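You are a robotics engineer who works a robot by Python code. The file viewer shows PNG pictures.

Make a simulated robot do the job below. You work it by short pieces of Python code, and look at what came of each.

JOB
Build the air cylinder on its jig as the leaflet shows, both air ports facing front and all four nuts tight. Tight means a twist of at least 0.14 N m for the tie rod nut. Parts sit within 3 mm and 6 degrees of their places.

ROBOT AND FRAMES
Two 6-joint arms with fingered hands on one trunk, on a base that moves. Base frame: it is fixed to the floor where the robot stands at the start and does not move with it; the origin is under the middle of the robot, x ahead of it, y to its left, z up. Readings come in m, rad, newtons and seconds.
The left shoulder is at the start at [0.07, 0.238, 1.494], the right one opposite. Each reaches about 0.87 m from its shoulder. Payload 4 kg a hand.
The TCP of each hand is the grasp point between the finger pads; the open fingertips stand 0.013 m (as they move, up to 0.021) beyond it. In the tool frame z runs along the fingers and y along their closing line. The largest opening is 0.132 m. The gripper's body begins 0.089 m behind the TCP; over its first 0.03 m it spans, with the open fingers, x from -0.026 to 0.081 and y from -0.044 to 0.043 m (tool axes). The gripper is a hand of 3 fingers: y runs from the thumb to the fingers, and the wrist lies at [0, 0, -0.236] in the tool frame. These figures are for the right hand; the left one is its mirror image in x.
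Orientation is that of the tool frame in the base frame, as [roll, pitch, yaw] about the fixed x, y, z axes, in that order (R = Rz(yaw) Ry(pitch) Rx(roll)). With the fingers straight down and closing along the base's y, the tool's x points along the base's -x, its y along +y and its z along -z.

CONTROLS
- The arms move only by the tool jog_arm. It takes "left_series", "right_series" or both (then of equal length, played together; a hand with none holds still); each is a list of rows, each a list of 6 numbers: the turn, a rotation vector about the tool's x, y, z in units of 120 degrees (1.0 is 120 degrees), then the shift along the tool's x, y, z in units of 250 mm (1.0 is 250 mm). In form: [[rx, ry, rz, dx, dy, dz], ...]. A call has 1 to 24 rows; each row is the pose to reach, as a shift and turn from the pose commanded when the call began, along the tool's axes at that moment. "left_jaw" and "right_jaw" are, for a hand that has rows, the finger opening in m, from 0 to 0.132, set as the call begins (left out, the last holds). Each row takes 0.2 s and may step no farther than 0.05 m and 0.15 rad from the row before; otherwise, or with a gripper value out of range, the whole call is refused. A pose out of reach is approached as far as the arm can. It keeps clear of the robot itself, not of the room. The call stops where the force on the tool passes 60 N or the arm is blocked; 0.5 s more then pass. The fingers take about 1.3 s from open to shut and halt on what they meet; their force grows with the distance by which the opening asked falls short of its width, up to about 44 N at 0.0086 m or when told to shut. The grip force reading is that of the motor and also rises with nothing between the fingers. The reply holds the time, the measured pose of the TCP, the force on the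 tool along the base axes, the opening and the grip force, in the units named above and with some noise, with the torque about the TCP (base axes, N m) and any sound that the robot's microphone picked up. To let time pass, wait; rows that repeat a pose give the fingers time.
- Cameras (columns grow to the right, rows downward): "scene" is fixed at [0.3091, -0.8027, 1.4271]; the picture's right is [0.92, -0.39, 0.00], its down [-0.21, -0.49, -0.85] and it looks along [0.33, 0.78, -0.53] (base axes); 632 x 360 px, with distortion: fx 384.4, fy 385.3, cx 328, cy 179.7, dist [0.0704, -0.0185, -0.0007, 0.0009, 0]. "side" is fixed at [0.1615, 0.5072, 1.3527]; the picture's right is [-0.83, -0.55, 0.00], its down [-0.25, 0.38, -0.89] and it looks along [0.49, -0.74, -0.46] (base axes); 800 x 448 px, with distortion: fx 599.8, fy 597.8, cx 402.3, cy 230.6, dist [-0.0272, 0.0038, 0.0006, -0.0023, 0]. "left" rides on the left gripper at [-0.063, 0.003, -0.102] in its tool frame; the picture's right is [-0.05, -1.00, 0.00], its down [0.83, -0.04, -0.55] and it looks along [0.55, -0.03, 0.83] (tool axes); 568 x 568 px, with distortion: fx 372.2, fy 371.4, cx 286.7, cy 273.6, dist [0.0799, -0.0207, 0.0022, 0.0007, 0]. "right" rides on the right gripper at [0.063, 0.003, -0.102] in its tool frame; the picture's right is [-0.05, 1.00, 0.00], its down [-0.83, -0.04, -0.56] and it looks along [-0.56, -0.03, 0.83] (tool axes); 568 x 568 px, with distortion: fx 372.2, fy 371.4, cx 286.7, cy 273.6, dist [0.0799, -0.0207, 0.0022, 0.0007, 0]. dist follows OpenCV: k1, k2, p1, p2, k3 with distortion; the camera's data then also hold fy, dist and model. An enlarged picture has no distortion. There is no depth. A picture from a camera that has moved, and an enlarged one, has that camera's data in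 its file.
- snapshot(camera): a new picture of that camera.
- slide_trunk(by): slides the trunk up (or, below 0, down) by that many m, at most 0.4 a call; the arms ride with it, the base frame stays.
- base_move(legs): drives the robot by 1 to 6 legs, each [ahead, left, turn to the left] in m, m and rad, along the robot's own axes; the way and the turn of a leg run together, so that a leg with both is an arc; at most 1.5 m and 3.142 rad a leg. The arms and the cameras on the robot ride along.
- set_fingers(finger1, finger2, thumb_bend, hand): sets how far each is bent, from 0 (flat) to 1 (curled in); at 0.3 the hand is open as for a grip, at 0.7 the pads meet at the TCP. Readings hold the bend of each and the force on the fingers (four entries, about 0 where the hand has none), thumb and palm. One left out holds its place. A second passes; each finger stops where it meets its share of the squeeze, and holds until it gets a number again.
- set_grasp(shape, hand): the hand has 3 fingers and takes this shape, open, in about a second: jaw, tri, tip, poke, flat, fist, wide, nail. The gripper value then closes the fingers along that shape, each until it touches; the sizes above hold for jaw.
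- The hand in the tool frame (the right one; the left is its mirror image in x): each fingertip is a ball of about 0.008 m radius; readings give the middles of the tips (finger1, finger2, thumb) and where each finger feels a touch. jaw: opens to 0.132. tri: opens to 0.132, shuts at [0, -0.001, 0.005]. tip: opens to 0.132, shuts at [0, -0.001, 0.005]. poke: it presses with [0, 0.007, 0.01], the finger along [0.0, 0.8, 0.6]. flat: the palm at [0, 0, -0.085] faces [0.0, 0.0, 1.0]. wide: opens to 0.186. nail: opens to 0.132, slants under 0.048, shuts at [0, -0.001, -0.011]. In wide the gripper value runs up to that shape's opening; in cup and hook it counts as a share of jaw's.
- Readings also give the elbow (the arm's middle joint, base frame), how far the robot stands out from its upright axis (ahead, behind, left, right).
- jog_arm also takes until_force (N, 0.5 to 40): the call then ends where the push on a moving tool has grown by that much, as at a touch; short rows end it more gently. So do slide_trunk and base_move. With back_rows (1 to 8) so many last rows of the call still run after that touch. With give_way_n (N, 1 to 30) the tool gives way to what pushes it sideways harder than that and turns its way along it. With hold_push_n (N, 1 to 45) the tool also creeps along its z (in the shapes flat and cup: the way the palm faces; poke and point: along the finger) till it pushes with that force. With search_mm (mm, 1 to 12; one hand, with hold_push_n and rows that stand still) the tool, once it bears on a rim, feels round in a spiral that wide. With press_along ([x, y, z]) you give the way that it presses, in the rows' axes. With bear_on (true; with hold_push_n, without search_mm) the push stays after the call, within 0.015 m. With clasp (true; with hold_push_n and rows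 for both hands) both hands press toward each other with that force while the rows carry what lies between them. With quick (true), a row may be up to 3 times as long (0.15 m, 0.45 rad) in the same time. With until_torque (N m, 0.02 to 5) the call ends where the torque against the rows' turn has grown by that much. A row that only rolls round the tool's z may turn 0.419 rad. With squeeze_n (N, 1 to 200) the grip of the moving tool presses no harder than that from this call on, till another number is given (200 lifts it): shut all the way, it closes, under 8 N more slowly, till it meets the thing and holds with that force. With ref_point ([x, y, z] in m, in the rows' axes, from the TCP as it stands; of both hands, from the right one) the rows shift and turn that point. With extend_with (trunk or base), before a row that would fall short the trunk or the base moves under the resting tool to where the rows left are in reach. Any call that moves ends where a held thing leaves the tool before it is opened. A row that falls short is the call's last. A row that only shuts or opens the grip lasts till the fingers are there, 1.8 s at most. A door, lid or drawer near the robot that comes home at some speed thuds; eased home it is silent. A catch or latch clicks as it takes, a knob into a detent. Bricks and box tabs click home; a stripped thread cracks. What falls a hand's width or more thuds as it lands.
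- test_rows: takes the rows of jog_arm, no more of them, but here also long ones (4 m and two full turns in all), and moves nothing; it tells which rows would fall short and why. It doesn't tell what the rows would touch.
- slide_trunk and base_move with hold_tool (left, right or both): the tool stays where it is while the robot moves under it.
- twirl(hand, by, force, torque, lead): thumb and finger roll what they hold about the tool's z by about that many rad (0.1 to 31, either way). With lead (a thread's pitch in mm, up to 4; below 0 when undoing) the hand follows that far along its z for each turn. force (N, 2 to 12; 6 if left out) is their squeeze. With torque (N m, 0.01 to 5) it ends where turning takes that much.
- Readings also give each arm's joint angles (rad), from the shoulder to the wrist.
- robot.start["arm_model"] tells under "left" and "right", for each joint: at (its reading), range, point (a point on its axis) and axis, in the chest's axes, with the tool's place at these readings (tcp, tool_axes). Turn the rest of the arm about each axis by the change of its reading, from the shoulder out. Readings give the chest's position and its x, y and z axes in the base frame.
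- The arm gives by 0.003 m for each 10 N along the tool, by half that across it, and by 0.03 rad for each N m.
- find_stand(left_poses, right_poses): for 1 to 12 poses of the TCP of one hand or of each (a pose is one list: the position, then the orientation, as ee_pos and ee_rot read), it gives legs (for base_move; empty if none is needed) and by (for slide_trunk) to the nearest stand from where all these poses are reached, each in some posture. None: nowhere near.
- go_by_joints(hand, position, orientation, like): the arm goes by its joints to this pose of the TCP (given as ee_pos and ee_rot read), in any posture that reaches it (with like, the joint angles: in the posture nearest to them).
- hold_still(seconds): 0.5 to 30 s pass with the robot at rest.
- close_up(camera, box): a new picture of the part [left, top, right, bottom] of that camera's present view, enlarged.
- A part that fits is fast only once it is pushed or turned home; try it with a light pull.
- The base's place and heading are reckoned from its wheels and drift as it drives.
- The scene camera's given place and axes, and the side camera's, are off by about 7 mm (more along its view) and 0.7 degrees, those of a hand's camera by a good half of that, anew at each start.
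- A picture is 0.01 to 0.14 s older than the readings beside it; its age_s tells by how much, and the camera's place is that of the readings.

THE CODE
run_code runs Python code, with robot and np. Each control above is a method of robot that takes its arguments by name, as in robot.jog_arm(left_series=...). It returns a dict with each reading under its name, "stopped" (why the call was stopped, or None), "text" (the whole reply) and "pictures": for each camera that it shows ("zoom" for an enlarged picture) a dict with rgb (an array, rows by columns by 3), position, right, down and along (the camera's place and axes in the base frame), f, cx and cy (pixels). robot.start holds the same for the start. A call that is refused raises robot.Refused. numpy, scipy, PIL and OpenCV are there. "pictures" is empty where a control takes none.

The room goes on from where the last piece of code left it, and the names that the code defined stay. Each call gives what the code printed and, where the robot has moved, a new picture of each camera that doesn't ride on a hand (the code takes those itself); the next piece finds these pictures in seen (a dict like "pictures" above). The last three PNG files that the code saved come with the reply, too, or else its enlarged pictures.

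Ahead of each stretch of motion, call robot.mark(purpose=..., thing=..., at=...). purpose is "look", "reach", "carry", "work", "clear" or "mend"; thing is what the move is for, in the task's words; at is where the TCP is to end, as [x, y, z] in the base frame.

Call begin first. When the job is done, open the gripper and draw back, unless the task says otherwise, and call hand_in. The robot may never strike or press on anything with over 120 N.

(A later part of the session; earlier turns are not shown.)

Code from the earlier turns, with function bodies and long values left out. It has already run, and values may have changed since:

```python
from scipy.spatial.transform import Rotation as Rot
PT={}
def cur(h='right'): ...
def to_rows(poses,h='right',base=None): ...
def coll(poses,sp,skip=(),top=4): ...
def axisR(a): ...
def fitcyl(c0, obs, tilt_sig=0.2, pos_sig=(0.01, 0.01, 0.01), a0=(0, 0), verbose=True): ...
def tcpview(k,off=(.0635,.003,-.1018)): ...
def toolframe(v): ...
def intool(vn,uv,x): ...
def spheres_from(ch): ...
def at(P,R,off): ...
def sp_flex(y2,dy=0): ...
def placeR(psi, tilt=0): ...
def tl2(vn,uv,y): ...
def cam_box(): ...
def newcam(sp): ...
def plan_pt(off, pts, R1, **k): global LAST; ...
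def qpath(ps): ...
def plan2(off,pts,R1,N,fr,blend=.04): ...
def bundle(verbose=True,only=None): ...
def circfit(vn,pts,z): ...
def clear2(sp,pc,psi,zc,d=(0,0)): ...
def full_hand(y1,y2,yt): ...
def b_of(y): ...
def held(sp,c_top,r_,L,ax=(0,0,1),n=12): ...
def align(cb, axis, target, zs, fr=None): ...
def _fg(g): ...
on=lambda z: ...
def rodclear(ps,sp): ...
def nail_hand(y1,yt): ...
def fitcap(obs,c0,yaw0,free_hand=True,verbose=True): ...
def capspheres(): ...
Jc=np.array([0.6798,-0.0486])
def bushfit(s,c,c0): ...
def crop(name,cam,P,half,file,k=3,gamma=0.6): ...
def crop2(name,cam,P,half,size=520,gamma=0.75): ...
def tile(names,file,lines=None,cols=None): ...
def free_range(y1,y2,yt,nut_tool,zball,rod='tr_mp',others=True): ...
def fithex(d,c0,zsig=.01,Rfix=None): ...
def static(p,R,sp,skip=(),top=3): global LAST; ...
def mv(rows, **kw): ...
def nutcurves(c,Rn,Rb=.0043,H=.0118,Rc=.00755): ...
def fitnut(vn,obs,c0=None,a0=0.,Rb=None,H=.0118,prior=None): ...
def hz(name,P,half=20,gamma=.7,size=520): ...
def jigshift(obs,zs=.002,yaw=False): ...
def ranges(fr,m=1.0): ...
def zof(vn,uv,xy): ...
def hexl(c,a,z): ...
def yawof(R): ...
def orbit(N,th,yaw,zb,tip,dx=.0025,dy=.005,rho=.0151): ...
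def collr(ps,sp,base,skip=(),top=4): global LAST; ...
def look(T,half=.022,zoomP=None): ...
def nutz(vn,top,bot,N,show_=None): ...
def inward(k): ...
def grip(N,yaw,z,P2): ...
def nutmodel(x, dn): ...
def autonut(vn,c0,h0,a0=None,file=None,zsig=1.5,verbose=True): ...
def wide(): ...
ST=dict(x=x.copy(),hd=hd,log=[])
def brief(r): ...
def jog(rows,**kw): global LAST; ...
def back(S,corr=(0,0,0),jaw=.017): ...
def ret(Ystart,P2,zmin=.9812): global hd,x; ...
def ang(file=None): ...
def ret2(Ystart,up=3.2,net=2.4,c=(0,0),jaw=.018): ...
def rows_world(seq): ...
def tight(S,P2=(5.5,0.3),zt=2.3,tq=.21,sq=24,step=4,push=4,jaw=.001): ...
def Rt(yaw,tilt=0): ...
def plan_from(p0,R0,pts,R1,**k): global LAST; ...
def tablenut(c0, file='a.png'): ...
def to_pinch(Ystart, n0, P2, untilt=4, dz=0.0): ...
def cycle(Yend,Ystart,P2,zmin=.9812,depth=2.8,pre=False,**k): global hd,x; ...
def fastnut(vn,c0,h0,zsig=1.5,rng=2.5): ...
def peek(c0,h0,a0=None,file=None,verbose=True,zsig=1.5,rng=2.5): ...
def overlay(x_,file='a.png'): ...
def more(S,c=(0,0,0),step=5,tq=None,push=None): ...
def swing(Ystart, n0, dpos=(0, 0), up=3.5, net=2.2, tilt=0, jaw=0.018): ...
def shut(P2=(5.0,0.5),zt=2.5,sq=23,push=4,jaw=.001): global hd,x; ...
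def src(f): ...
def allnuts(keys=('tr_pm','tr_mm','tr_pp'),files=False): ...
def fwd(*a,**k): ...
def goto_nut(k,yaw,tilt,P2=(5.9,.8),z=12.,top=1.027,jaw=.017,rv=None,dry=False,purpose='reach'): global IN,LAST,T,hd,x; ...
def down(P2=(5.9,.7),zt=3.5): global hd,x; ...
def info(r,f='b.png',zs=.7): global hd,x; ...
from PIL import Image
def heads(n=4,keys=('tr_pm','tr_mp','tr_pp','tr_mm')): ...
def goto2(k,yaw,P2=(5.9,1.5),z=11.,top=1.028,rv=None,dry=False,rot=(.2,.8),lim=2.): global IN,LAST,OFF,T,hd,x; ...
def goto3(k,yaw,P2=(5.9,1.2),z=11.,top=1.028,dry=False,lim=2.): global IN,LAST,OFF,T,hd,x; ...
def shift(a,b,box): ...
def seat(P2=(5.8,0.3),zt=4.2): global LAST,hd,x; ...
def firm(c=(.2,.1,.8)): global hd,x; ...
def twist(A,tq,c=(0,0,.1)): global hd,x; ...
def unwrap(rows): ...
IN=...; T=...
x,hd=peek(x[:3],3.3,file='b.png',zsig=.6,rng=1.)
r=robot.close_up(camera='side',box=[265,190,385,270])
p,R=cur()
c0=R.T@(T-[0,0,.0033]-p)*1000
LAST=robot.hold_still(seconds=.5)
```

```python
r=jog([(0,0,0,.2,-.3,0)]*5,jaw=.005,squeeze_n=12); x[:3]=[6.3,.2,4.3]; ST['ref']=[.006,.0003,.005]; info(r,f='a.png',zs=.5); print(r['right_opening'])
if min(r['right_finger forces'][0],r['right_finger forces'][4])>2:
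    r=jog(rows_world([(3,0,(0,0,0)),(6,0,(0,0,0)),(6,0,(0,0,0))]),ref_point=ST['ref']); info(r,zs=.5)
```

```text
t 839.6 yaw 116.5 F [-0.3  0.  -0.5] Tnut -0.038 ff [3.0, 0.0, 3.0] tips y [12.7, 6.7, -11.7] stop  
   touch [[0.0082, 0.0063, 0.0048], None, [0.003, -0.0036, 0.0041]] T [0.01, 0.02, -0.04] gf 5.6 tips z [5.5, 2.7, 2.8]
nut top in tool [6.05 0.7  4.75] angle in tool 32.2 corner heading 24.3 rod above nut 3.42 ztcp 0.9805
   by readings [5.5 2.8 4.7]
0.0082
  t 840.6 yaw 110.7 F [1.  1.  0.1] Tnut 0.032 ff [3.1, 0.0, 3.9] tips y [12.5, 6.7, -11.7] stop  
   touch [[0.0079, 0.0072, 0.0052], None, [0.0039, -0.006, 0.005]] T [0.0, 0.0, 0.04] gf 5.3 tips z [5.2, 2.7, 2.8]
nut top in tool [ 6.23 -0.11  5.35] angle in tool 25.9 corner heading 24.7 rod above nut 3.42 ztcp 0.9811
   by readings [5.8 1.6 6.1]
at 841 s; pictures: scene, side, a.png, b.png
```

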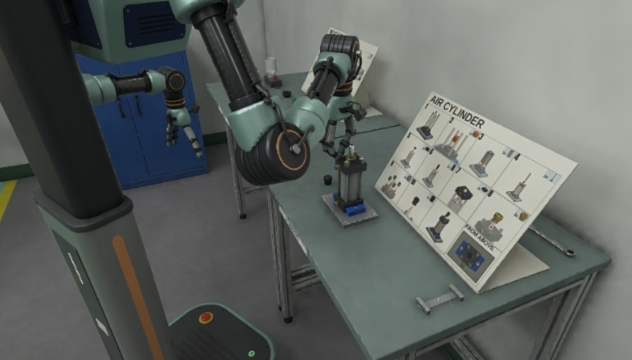

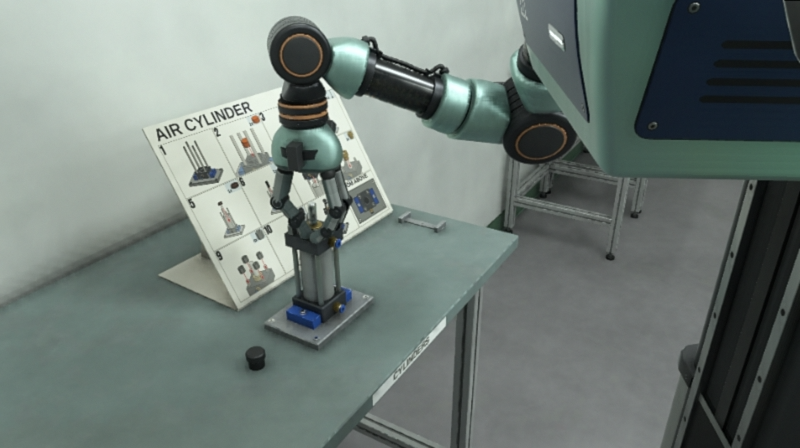

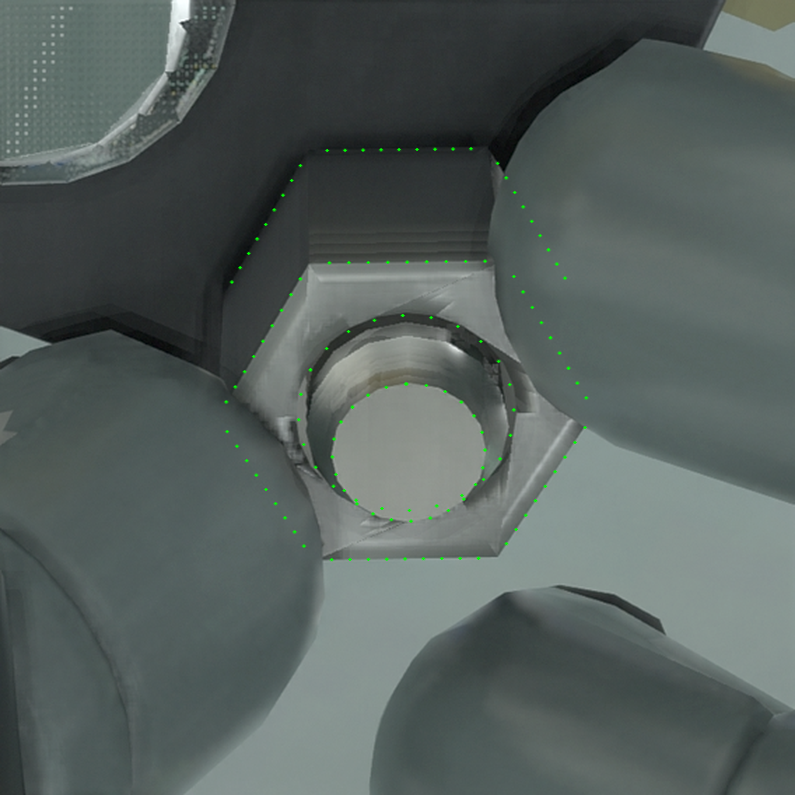

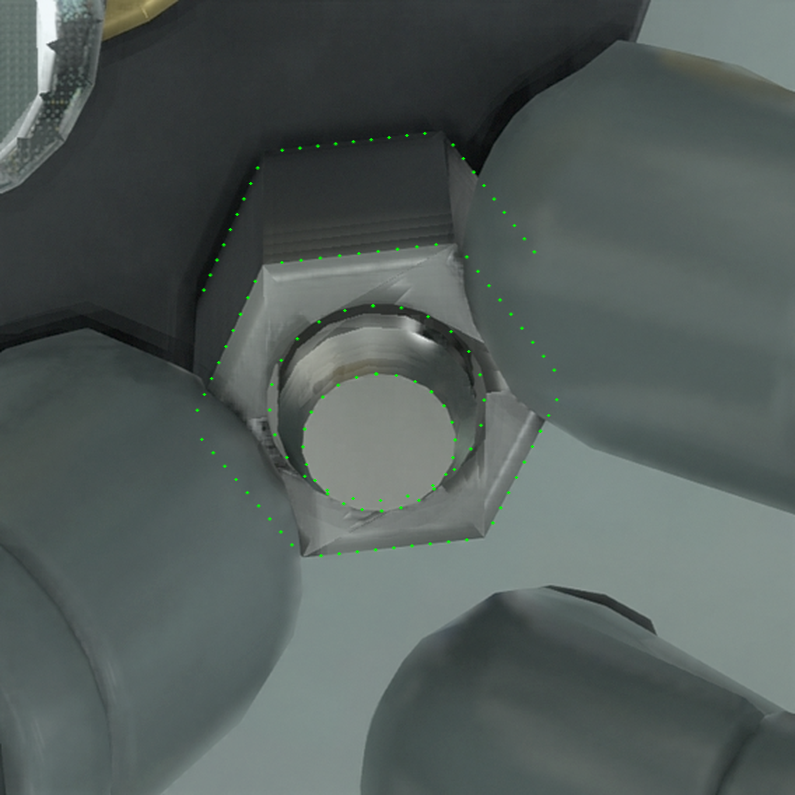

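```python
robot.mark(purpose='work',thing='tie rod nut',at=[float(v) for v in cur()[0]])
r=jog(rows_world([(-3.5,0,(0,-.2,.8)),(-7,0,(0,-.3,1.5)),(-7,0,(0,-.3,1.5))]),ref_point=ST['ref']); x[:3]=[6.2,.3,4.1]; info(r,f='c.png',zs=.5)
ok=firm((x[0]-6.2,x[1]-.4,.7))
p,R=cur(); print(ok,(R.T@(T-[0,0,.0033]-p)*1000).round(1))
```

```text
t 841.6 yaw 117.7 F [-0.4  0.5  0.2] Tnut 0.001 ff [2.9, 0.0, 3.1] tips y [12.5, 6.7, -11.7] stop  
   touch [[0.0091, 0.0069, 0.0055], None, [0.0039, -0.0046, 0.0044]] T [0.0, -0.04, 0.0] gf 5.5 tips z [5.2, 2.7, 2.8]
nut top in tool [5.84 0.26 4.78] angle in tool 33.1 corner heading 24.5 rod above nut 3.46 ztcp 0.9805
   by readings [4.  0.8 3.8]
  t 843.2 yaw 117.7 F [ 2.1 -0.2  4.2] Tnut -0.011 ff [13.8, 0.0, 17.4] tips y [12.5, -0.8, -8.2] stop  
    [-0.08, 0.02, 0.0] [[0.009, 0.008, 0.0045], None, [0.0026, -0.0036, 0.0024]] [ 1.1731 -1.7478 -4.2023]
nut top in tool [6.11 1.29 3.38] angle in tool 33.1 corner heading 24.6 rod above nut 3.48 ztcp 0.9791
False [5.8 2.4 3. ]
at 843 s; pictures: scene, side, c.png, a.png
```

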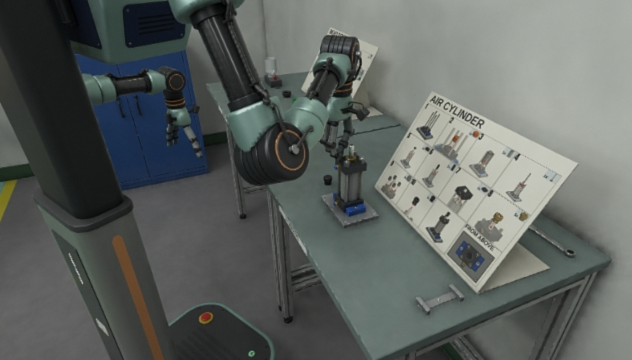

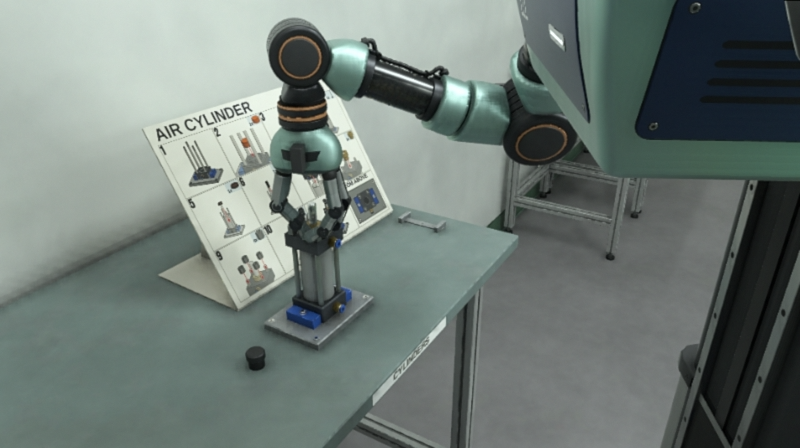

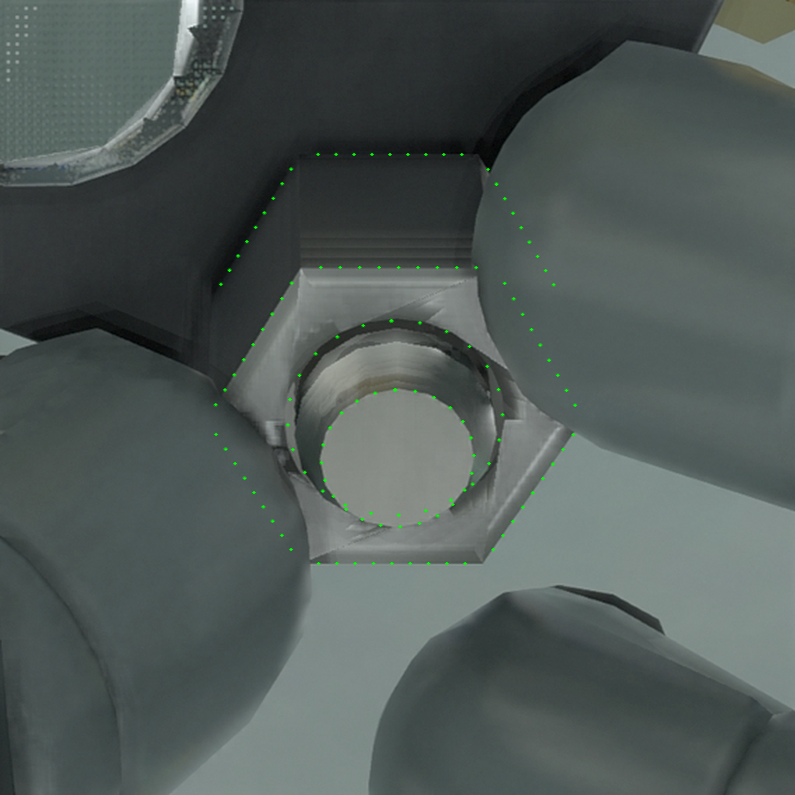

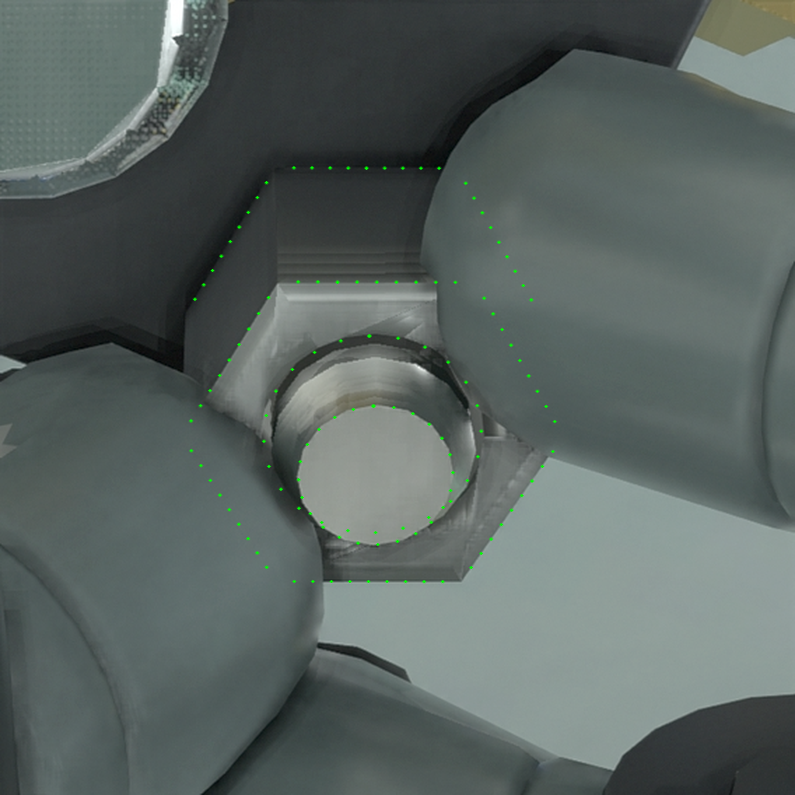

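```python
ST['ref']=[.0061,.001,.005]
twist((4,8),.3,c=(0,0,0))
```

```text
t 844.0 yaw 109.7 F [2.1 2.1 3.5] Tnut 0.065 ff [16.0, 0.1, 21.1] tips y [12.5, -0.8, -8.2] stop  
    [-0.04, 0.04, 0.08] [[0.0089, 0.0075, 0.0043], None, [0.0033, -0.0029, 0.002]] [-1.2377 -2.6793 -3.5156]
nut top in tool [6.15 1.14 3.3 ] angle in tool 25.1 corner heading 24.4 rod above nut 3.48 ztcp 0.979
at 844 s; pictures: scene, side, b.png
```

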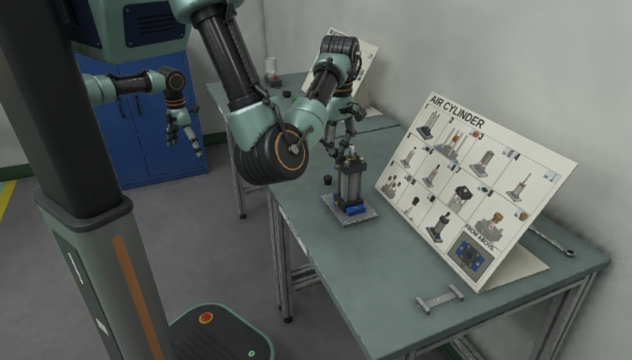

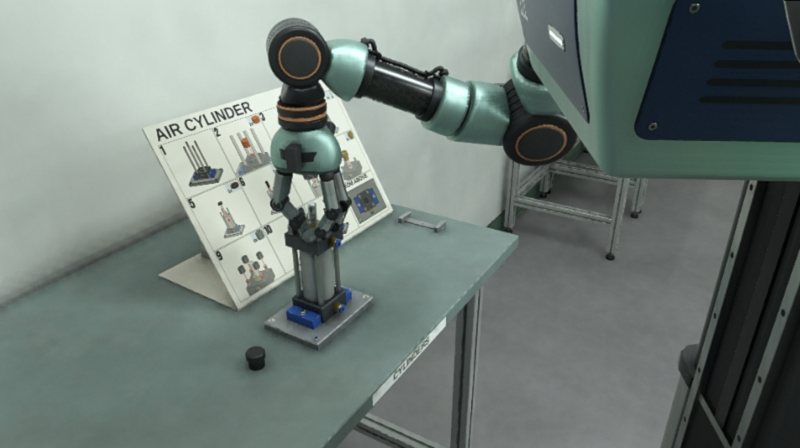

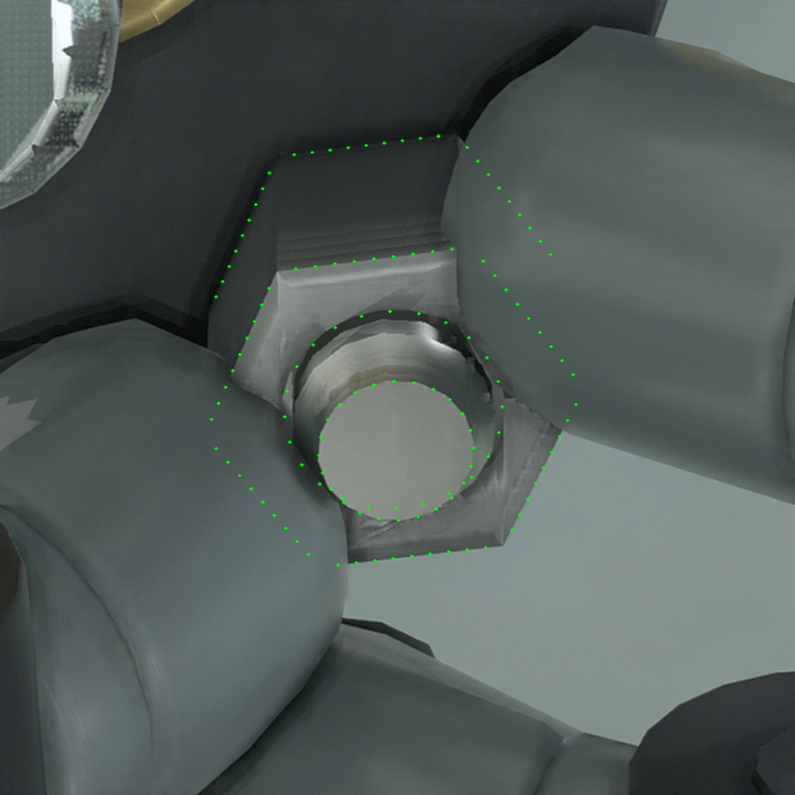

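```python
Tn=twist((3,6),.25,c=(0,0,0))
if Tn<.19 and 5.3<x[0]<7.3 and LAST['right_finger forces'][0]>12 and LAST['right_fingertips'][2][1]<-.007: Tn=twist((3,6),.2,c=(0,0,0))
```

```text
t 844.9 yaw 104.0 F [1.9 2.3 3.5] Tnut 0.177 ff [20.1, 0.0, 24.6] tips y [12.5, -0.8, -8.2] stop  
    [-0.08, 0.03, 0.19] [[0.0077, 0.0092, 0.0056], None, [0.0039, -0.0049, 0.0024]] [-1.7628 -2.3969 -3.5067]
nut top in tool [6.25 1.12 3.45] angle in tool 19.5 corner heading 24.4 rod above nut 3.48 ztcp 0.9792
  t 845.6 yaw 98.2 F [1.5 2.8 4.8] Tnut 0.281 ff [24.7, 0.1, 29.3] tips y [12.5, -0.8, -8.2] stop  
    [-0.1, 0.01, 0.29] [[0.0079, 0.0091, 0.0046], None, [0.0026, -0.0049, 0.003]] [-2.5273 -1.8886 -4.8141]
nut top in tool [6.26 1.17 3.53] angle in tool 14.8 corner heading 23.4 rod above nut 3.44 ztcp 0.9793
at 846 s; pictures: scene, side, b.png
```

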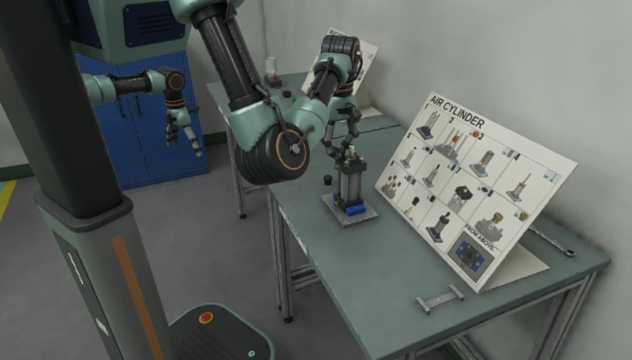

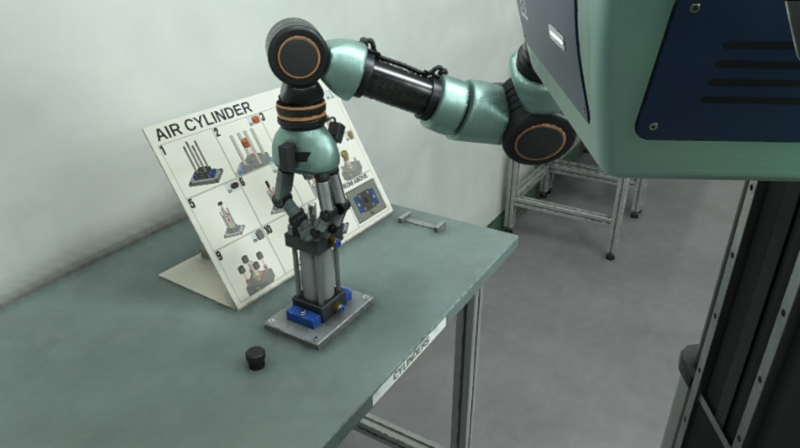

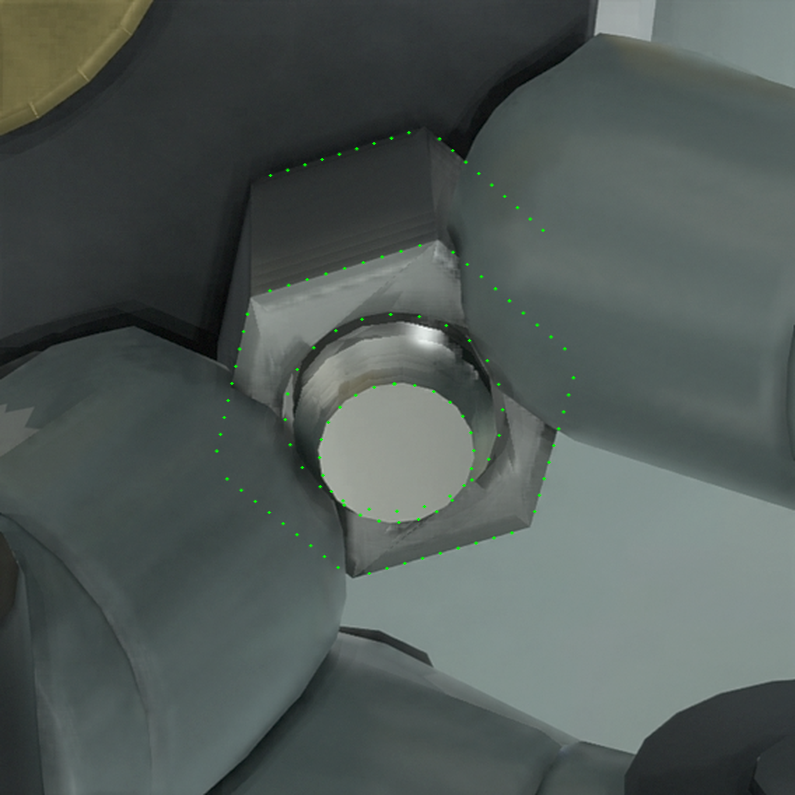

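```python
p,R=cur()
robot.mark(purpose='clear',thing='tie rod nut',at=[float(p[0]),float(p[1]),float(p[2]+.06)])
r=jog(rows_world([(-1,0,(0,0,0)),(-2,0,(0,0,-1)),(-3,0,(0,0,-4)),(-3,0,(0,0,-8))]),jaw=.017,squeeze_n=14,ref_point=ST['ref'])
brief(r); print(r.get('right_touch'))
p,R=cur(); c0=R.T@(T-[0,0,.0033]-p)*1000; print(c0); x,hd=peek(c0-[-.5,1.3,0],3.3,file='a.png',zsig=.7,rng=3)
if max(r['right_finger forces'])<1 and np.linalg.norm(r['right_force'])<2.5:
    LAST=robot.slide_trunk(by=0.045); brief(LAST); print(LAST['right_ee_pos'],LAST['chest position'])
    p,R=cur(); c0=R.T@(T-[0,0,.0033]-p)*1000; x,hd=peek(c0-[-.5,2,0],3.3,zsig=.7,rng=3); OFF=x[:3]-c0; print(allnuts(('tr_mm','tr_pp','tr_pm')))
```

```text
t 848.4 yaw 100.2 F [-0.9  0.4  0.3] Tnut -0.024 ff [0.0, 0.0, 0.0] tips y [16.7, 17.3, -16.8] stop  
None
[ 4.2769  3.0263 10.0076]
nut top in tool [6.41 0.86 9.48] angle in tool 16.2 corner heading 24.2 rod above nut 3.18 ztcp 0.9855
  t 849.6 yaw 100.3 F [-0.3  0.   0. ] Tnut -0.008 ff [0.0, 0.0, 0.0] tips y [16.7, 17.3, -16.8] stop  
[0.66, -0.0242, 1.0294] [0.2015, 0.0693, 1.4478]
nut top in tool [ 5.18  0.18 54.18] angle in tool 16.8 corner heading 23.5 rod above nut 3.16 ztcp 1.0302
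[('tr_mm', np.float64(40.5), np.float64(3.3), [-0.0, 0.0, 0.4]), ('tr_pp', np.float64(9.5), np.float64(3.62), [-0.5, -0.5, 1.5]), ('tr_pm', np.float64(54.5), np.float64(3.14), [-0.2, -0.2, 0.1])]
at 850 s; pictures: scene, side, a.png
```

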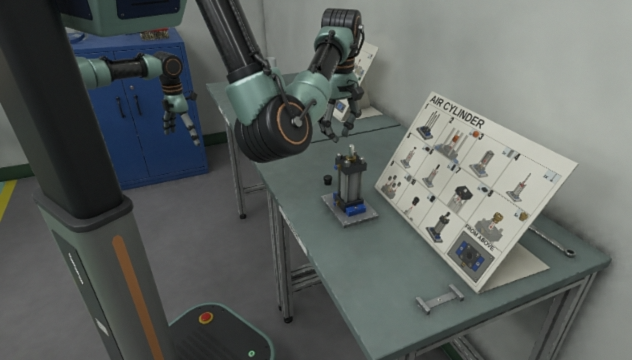

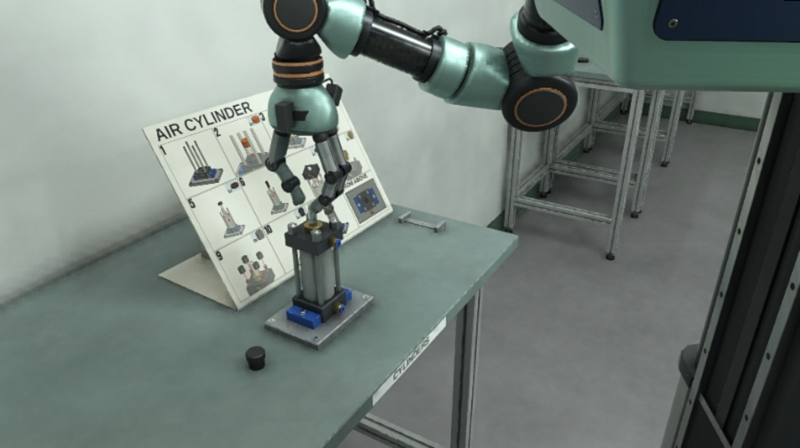

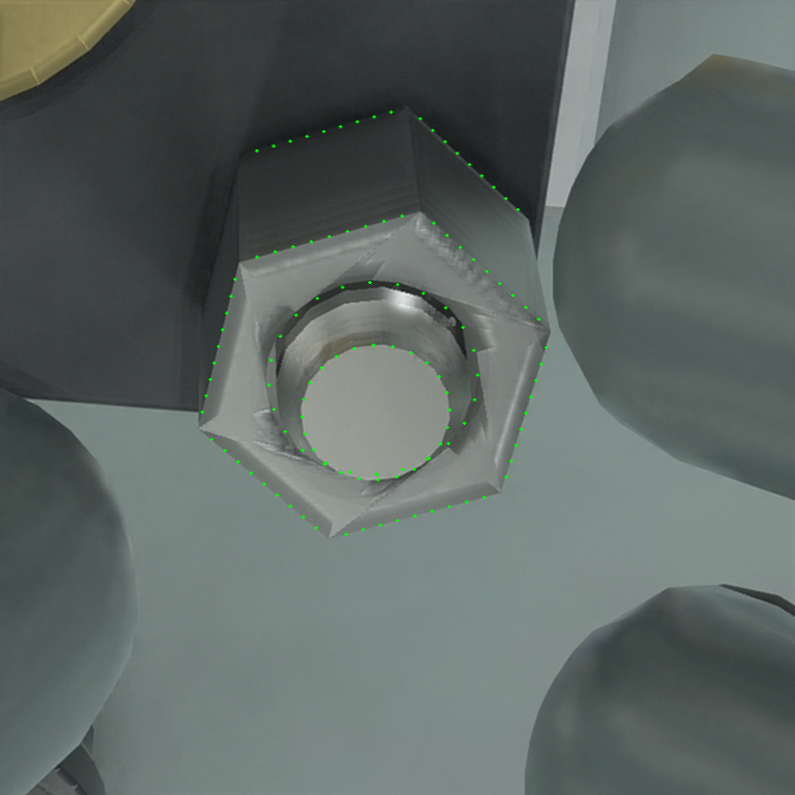

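```python
def goto4(k,yaw,P2=(5.9,1.4),z=11.,top=1.028,lim=2.):
    global T,IN,x,hd,LAST,OFF
    p,R=cur(); Tn_=PT[k].copy(); R1=Rt(yaw,0); p1=at(Tn_-[0,0,.0033-z/1000],R1,np.r_[P2[0],P2[1],0]/1000)
    y0=np.degrees(yawof(R)); y0=y0-360 if y0>140 else y0
    rv=np.array([0,0,np.radians(yaw-y0)]); fix=Rot.from_matrix(R1@(Rot.from_rotvec(rv).as_matrix()@R).T).as_rotvec()
    n=max(5,int(np.ceil(abs(rv[2])/.146))); f=np.linspace(0,1,n+1)[1:]
    ps=[(np.r_[p[:2],p[2]+.3*(top-p[2])],R),(np.r_[p[:2],top-.008],R)] if p[2]<top-.01 else []
    for s in f:
        e=s*s*(3-2*s); ps.append((np.r_[p[:2]+(p1[:2]-p[:2])*e,top-.003+.006*np.sin(np.pi*s)],Rot.from_rotvec(fix*s).as_matrix()@Rot.from_rotvec(rv*s).as_matrix()@R))
    ps+=[(np.r_[p1[:2],p1[2]+(top-p1[2])*s],R1) for s in (.55,.2,0,0)]
    sp=full_hand(17.5,17,-17.5); c=coll(ps,sp,top=4); rows=unwrap(to_rows(ps)); tx=robot.test_rows(right_series=rows)['text']
    if c<lim or 'every row is in reach' not in tx: print(tx); return False
    robot.mark(purpose='reach',thing='tie rod nut',at=[float(v) for v in p1-[0,0,(z-4)/1000]])
    LAST=robot.jog_arm(right_series=rows,right_jaw=.017); T=Tn_; IN=np.degrees(np.arctan2(*(Jc-T[:2])[::-1])); brief(LAST)
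    p,R=cur(); c0=R.T@(T-[0,0,.0033]-p)*1000; print(c0); x,hd=peek(c0-[0,1.2,0],3.3,file='b.png',zsig=.6,rng=3); OFF=x[:3]-c0
    x[2]=(x[2]+c0[2])/2; down(P2=(5.9,.2),zt=4.7)
    LAST=robot.hold_still(seconds=.5); x[:3]=[5.9,.2,4.7]; info(LAST,zs=.5); return True
goto4('tr_pm',-33)
```

```text
clearance [('nut_pm', (3.2, 'f1', 18)), ('tr_pm', (4.8, 'th', 19)), ('bushJ', (7.1, 'f1', 18)), ('nut_pp', (9.3, 'f1', 19))]
  t 853.6 yaw -32.8 F [-0.3  0.4  0. ] Tnut 0.021 ff [0.0, 0.0, 0.0] tips y [16.7, 17.3, -16.8] stop  
[ 5.3022  0.0177 12.1571]
nut top in tool [ 5.2  -0.64 13.66] angle in tool 32.6 corner heading 54.4 rod above nut 3.26 ztcp 0.9896
  t 854.6 yaw -32.8 F [0.4 0.3 0.6] Tnut -0.007 ff [0.0, 0.0, 0.0] tips y [16.7, 17.3, -16.8] stop  
nut top in tool [6.67 0.52 4.25] angle in tool 32.7 corner heading 54.4 rod above nut 3.28 ztcp 0.9802
  t 855.1 yaw -32.8 F [-0.6  0.  -0.2] Tnut -0.023 ff [0.0, 0.0, 0.0] tips y [16.7, 17.3, -16.8] stop  
   touch None T [0.0, 0.01, -0.02] gf 0.0 tips z [5.5, 5.2, 4.3]
nut top in tool [6.5  0.22 3.8 ] angle in tool 32.7 corner heading 54.4 rod above nut 3.28 ztcp 0.9797
   by readings [6.1 1.8 4.3]
at 855 s; pictures: scene, side, b.png
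```

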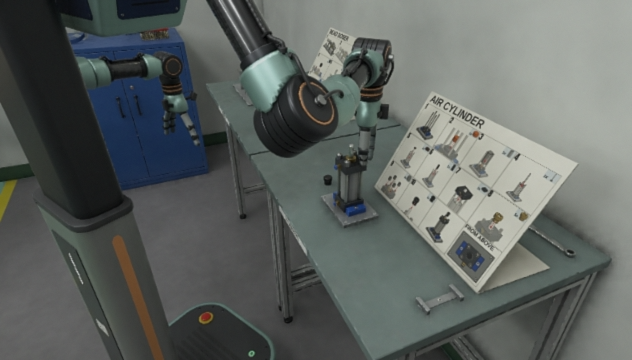

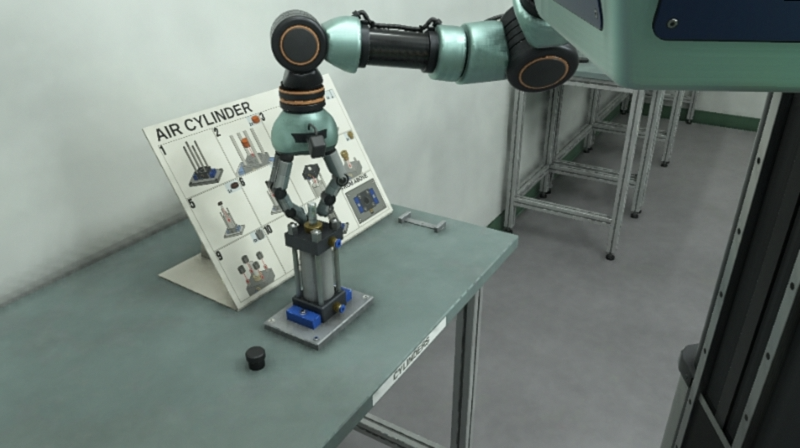

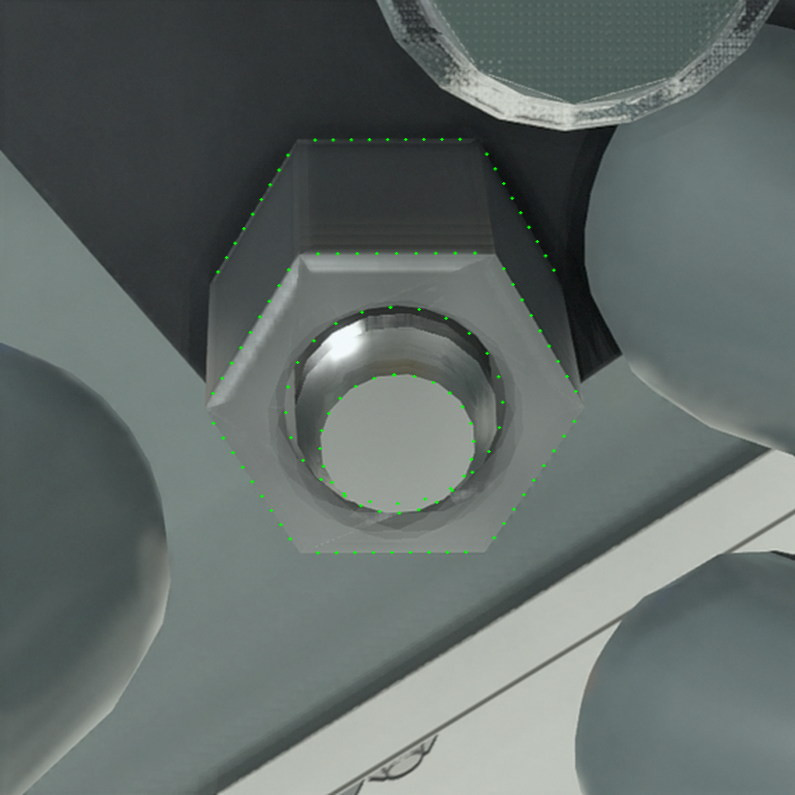

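```python
robot.mark(purpose='work',thing='tie rod nut',at=[float(v) for v in cur()[0]])
r=jog([(0,0,0,.4,0,-.8)]*8,jaw=.005,squeeze_n=12); x[:3]=[6.1,.2,4.7]; ST['ref']=[.006,.0003,.005]; info(r,f='c.png',zs=.5); print(r['right_opening'])
if min(r['right_finger forces'][0],r['right_finger forces'][4])>2:
    ok=firm((x[0]-6.1,x[1]-.4,x[2]-4.1))
    p,R=cur(); print(ok,(R.T@(T-[0,0,.0033]-p)*1000).round(1))
```

```text
t 857.3 yaw -32.8 F [0.1 0.3 0.2] Tnut -0.008 ff [2.7, 0.1, 2.2] tips y [13.0, 8.6, -10.2] stop  
   touch [[0.0102, 0.0069, 0.0051], None, [0.0028, -0.0051, 0.004]] T [0.0, -0.01, -0.01] gf 5.3 tips z [5.4, 3.1, 2.8]
nut top in tool [6.44 0.45 4.77] angle in tool 32.7 corner heading 54.5 rod above nut 3.5 ztcp 0.9805
   by readings [7.2 1.7 4.5]
0.0105
  t 858.9 yaw -32.8 F [-1.  -1.9  3.2] Tnut -0.023 ff [13.8, 0.0, 18.3] tips y [11.9, -0.1, -9.3] stop  
    [0.05, -0.02, -0.01] [[0.0093, 0.0078, 0.0055], None, [0.0019, -0.0034, 0.0029]] [-0.1857 -2.1176 -3.2142]
nut top in tool [6.24 1.49 3.38] angle in tool 32.5 corner heading 54.5 rod above nut 3.5 ztcp 0.9791
True [5.2 2.1 3.2]
at 859 s; pictures: scene, side, c.png, a.png
```

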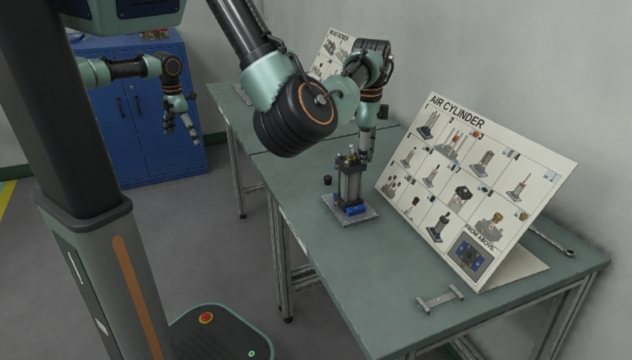

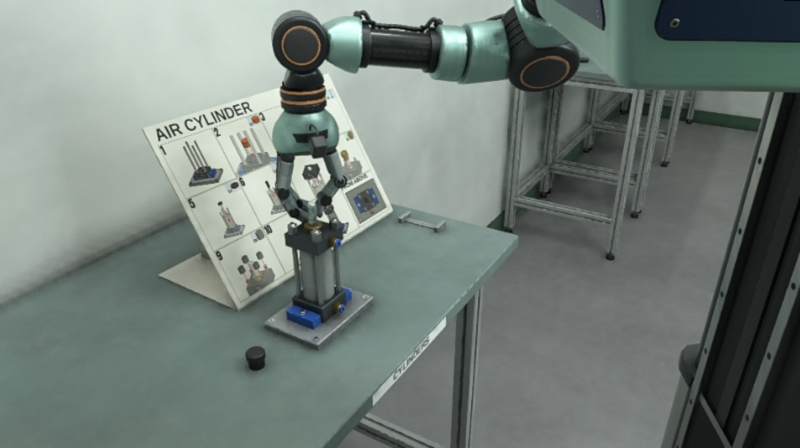

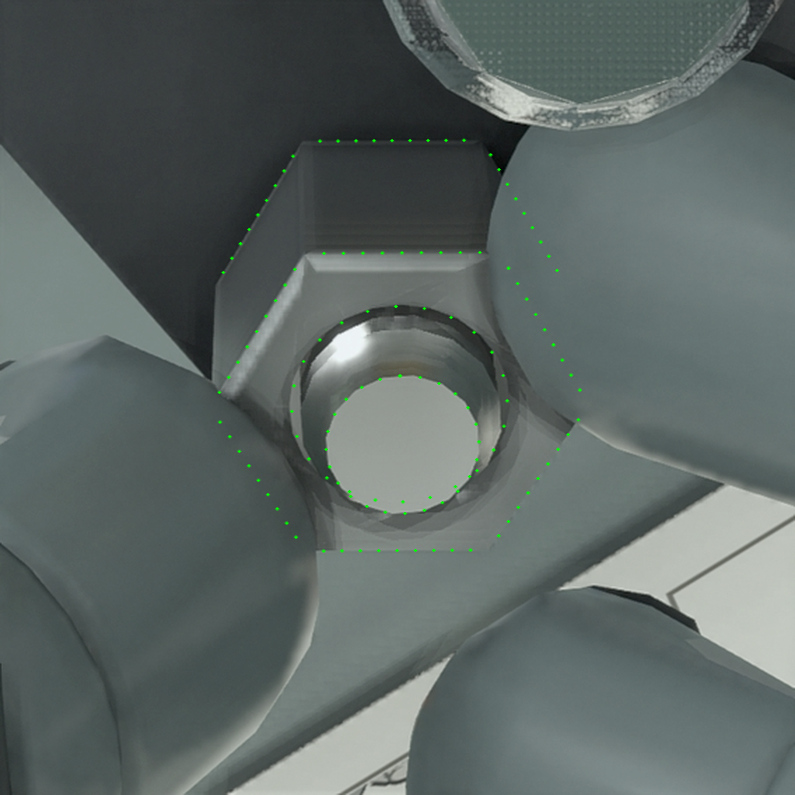

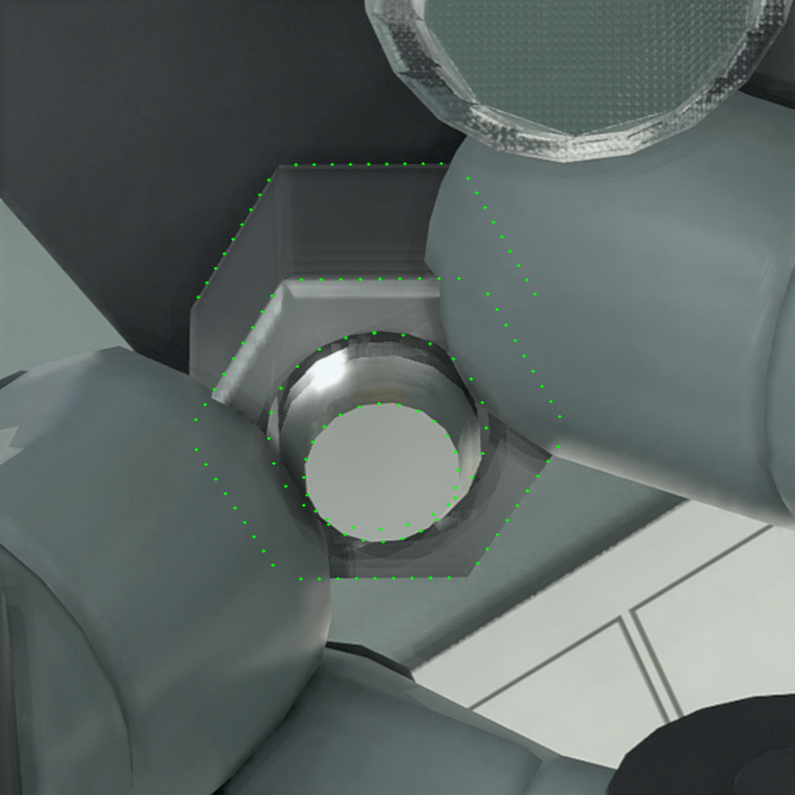

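```python
ST['ref']=[.0062,.0012,.005]
Tn=twist((5,10,14),.3,c=(0,0,0))
if Tn<.21 and 5.3<x[0]<7.3 and LAST['right_finger forces'][0]>12 and LAST['right_fingertips'][2][1]<-.007: Tn=twist((2,4),.2,c=(0,0,0))
```

```text
t 860.1 yaw -46.3 F [-0.2 -2.7  3. ] Tnut 0.17 ff [20.6, 0.0, 25.1] tips y [13.3, -0.1, -8.4] stop  
    [0.02, 0.02, 0.18] [[0.0083, 0.009, 0.0049], None, [0.0033, -0.0036, 0.0031]] [-1.7998 -1.9831 -3.0262]
nut top in tool [6.29 1.57 3.53] angle in tool 19.4 corner heading 54.2 rod above nut 3.54 ztcp 0.9792
  t 860.7 yaw -50.1 F [-1.3 -1.5  3.3] Tnut 0.198 ff [22.5, 0.0, 26.9] tips y [13.3, -0.1, -8.4] stop  
    [0.07, -0.01, 0.21] [[0.0077, 0.009, 0.0054], None, [0.0031, -0.004, 0.0027]] [-0.3186 -1.9346 -3.3145]
nut top in tool [6.3  1.65 3.6 ] angle in tool 17.8 corner heading 52.0 rod above nut 3.46 ztcp 0.9793
at 861 s; pictures: scene, side, b.png
```

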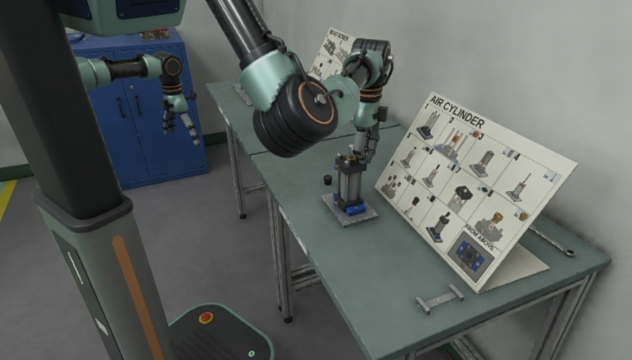

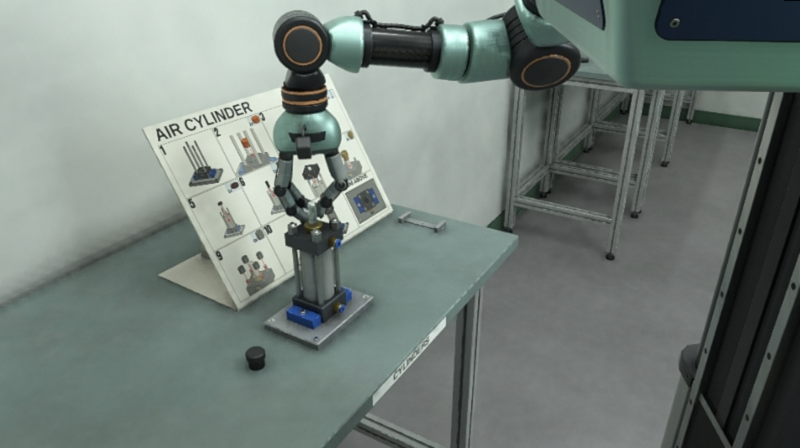

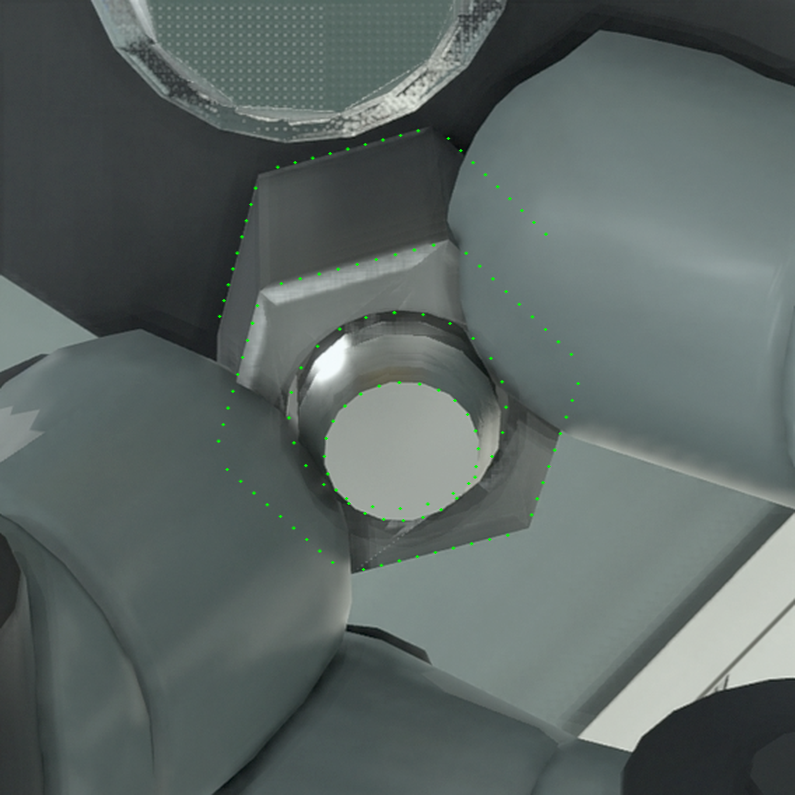

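```python
Tn=twist((2,4),.15,c=(0,0,0))
if Tn<.25 and 5.3<x[0]<7.3 and LAST['right_finger forces'][0]>12 and LAST['right_fingertips'][2][1]<-.007: Tn=twist((2.5,5),.15,c=(0,0,0))
```

```text
t 861.3 yaw -54.4 F [-2.6 -2.   4.9] Tnut 0.15 ff [20.8, 0.1, 24.7] tips y [13.3, -0.1, -8.4] stop  
    [-0.02, 0.06, 0.17] [[0.0076, 0.0099, 0.0053], None, [0.0012, -0.0043, 0.0043]] [-0.1098 -3.2411 -4.9248]
nut top in tool [5.81 2.32 3.53] angle in tool 13.7 corner heading 51.8 rod above nut 3.4 ztcp 0.9793
  t 862.2 yaw -59.4 F [-5.8  0.3  3.8] Tnut 0.036 ff [14.1, 0.0, 19.8] tips y [12.2, -0.1, -8.4] stop  
    [0.01, 0.01, 0.07] [[0.007, 0.0087, 0.0057], None, [-0.0003, -0.0028, 0.0028]] [ 3.1999 -4.8178 -3.8366]
nut top in tool [3.66 3.12 4.28] angle in tool 6.2 corner heading 54.3 rod above nut 3.54 ztcp 0.9799
at 862 s; pictures: scene, side, b.png
```

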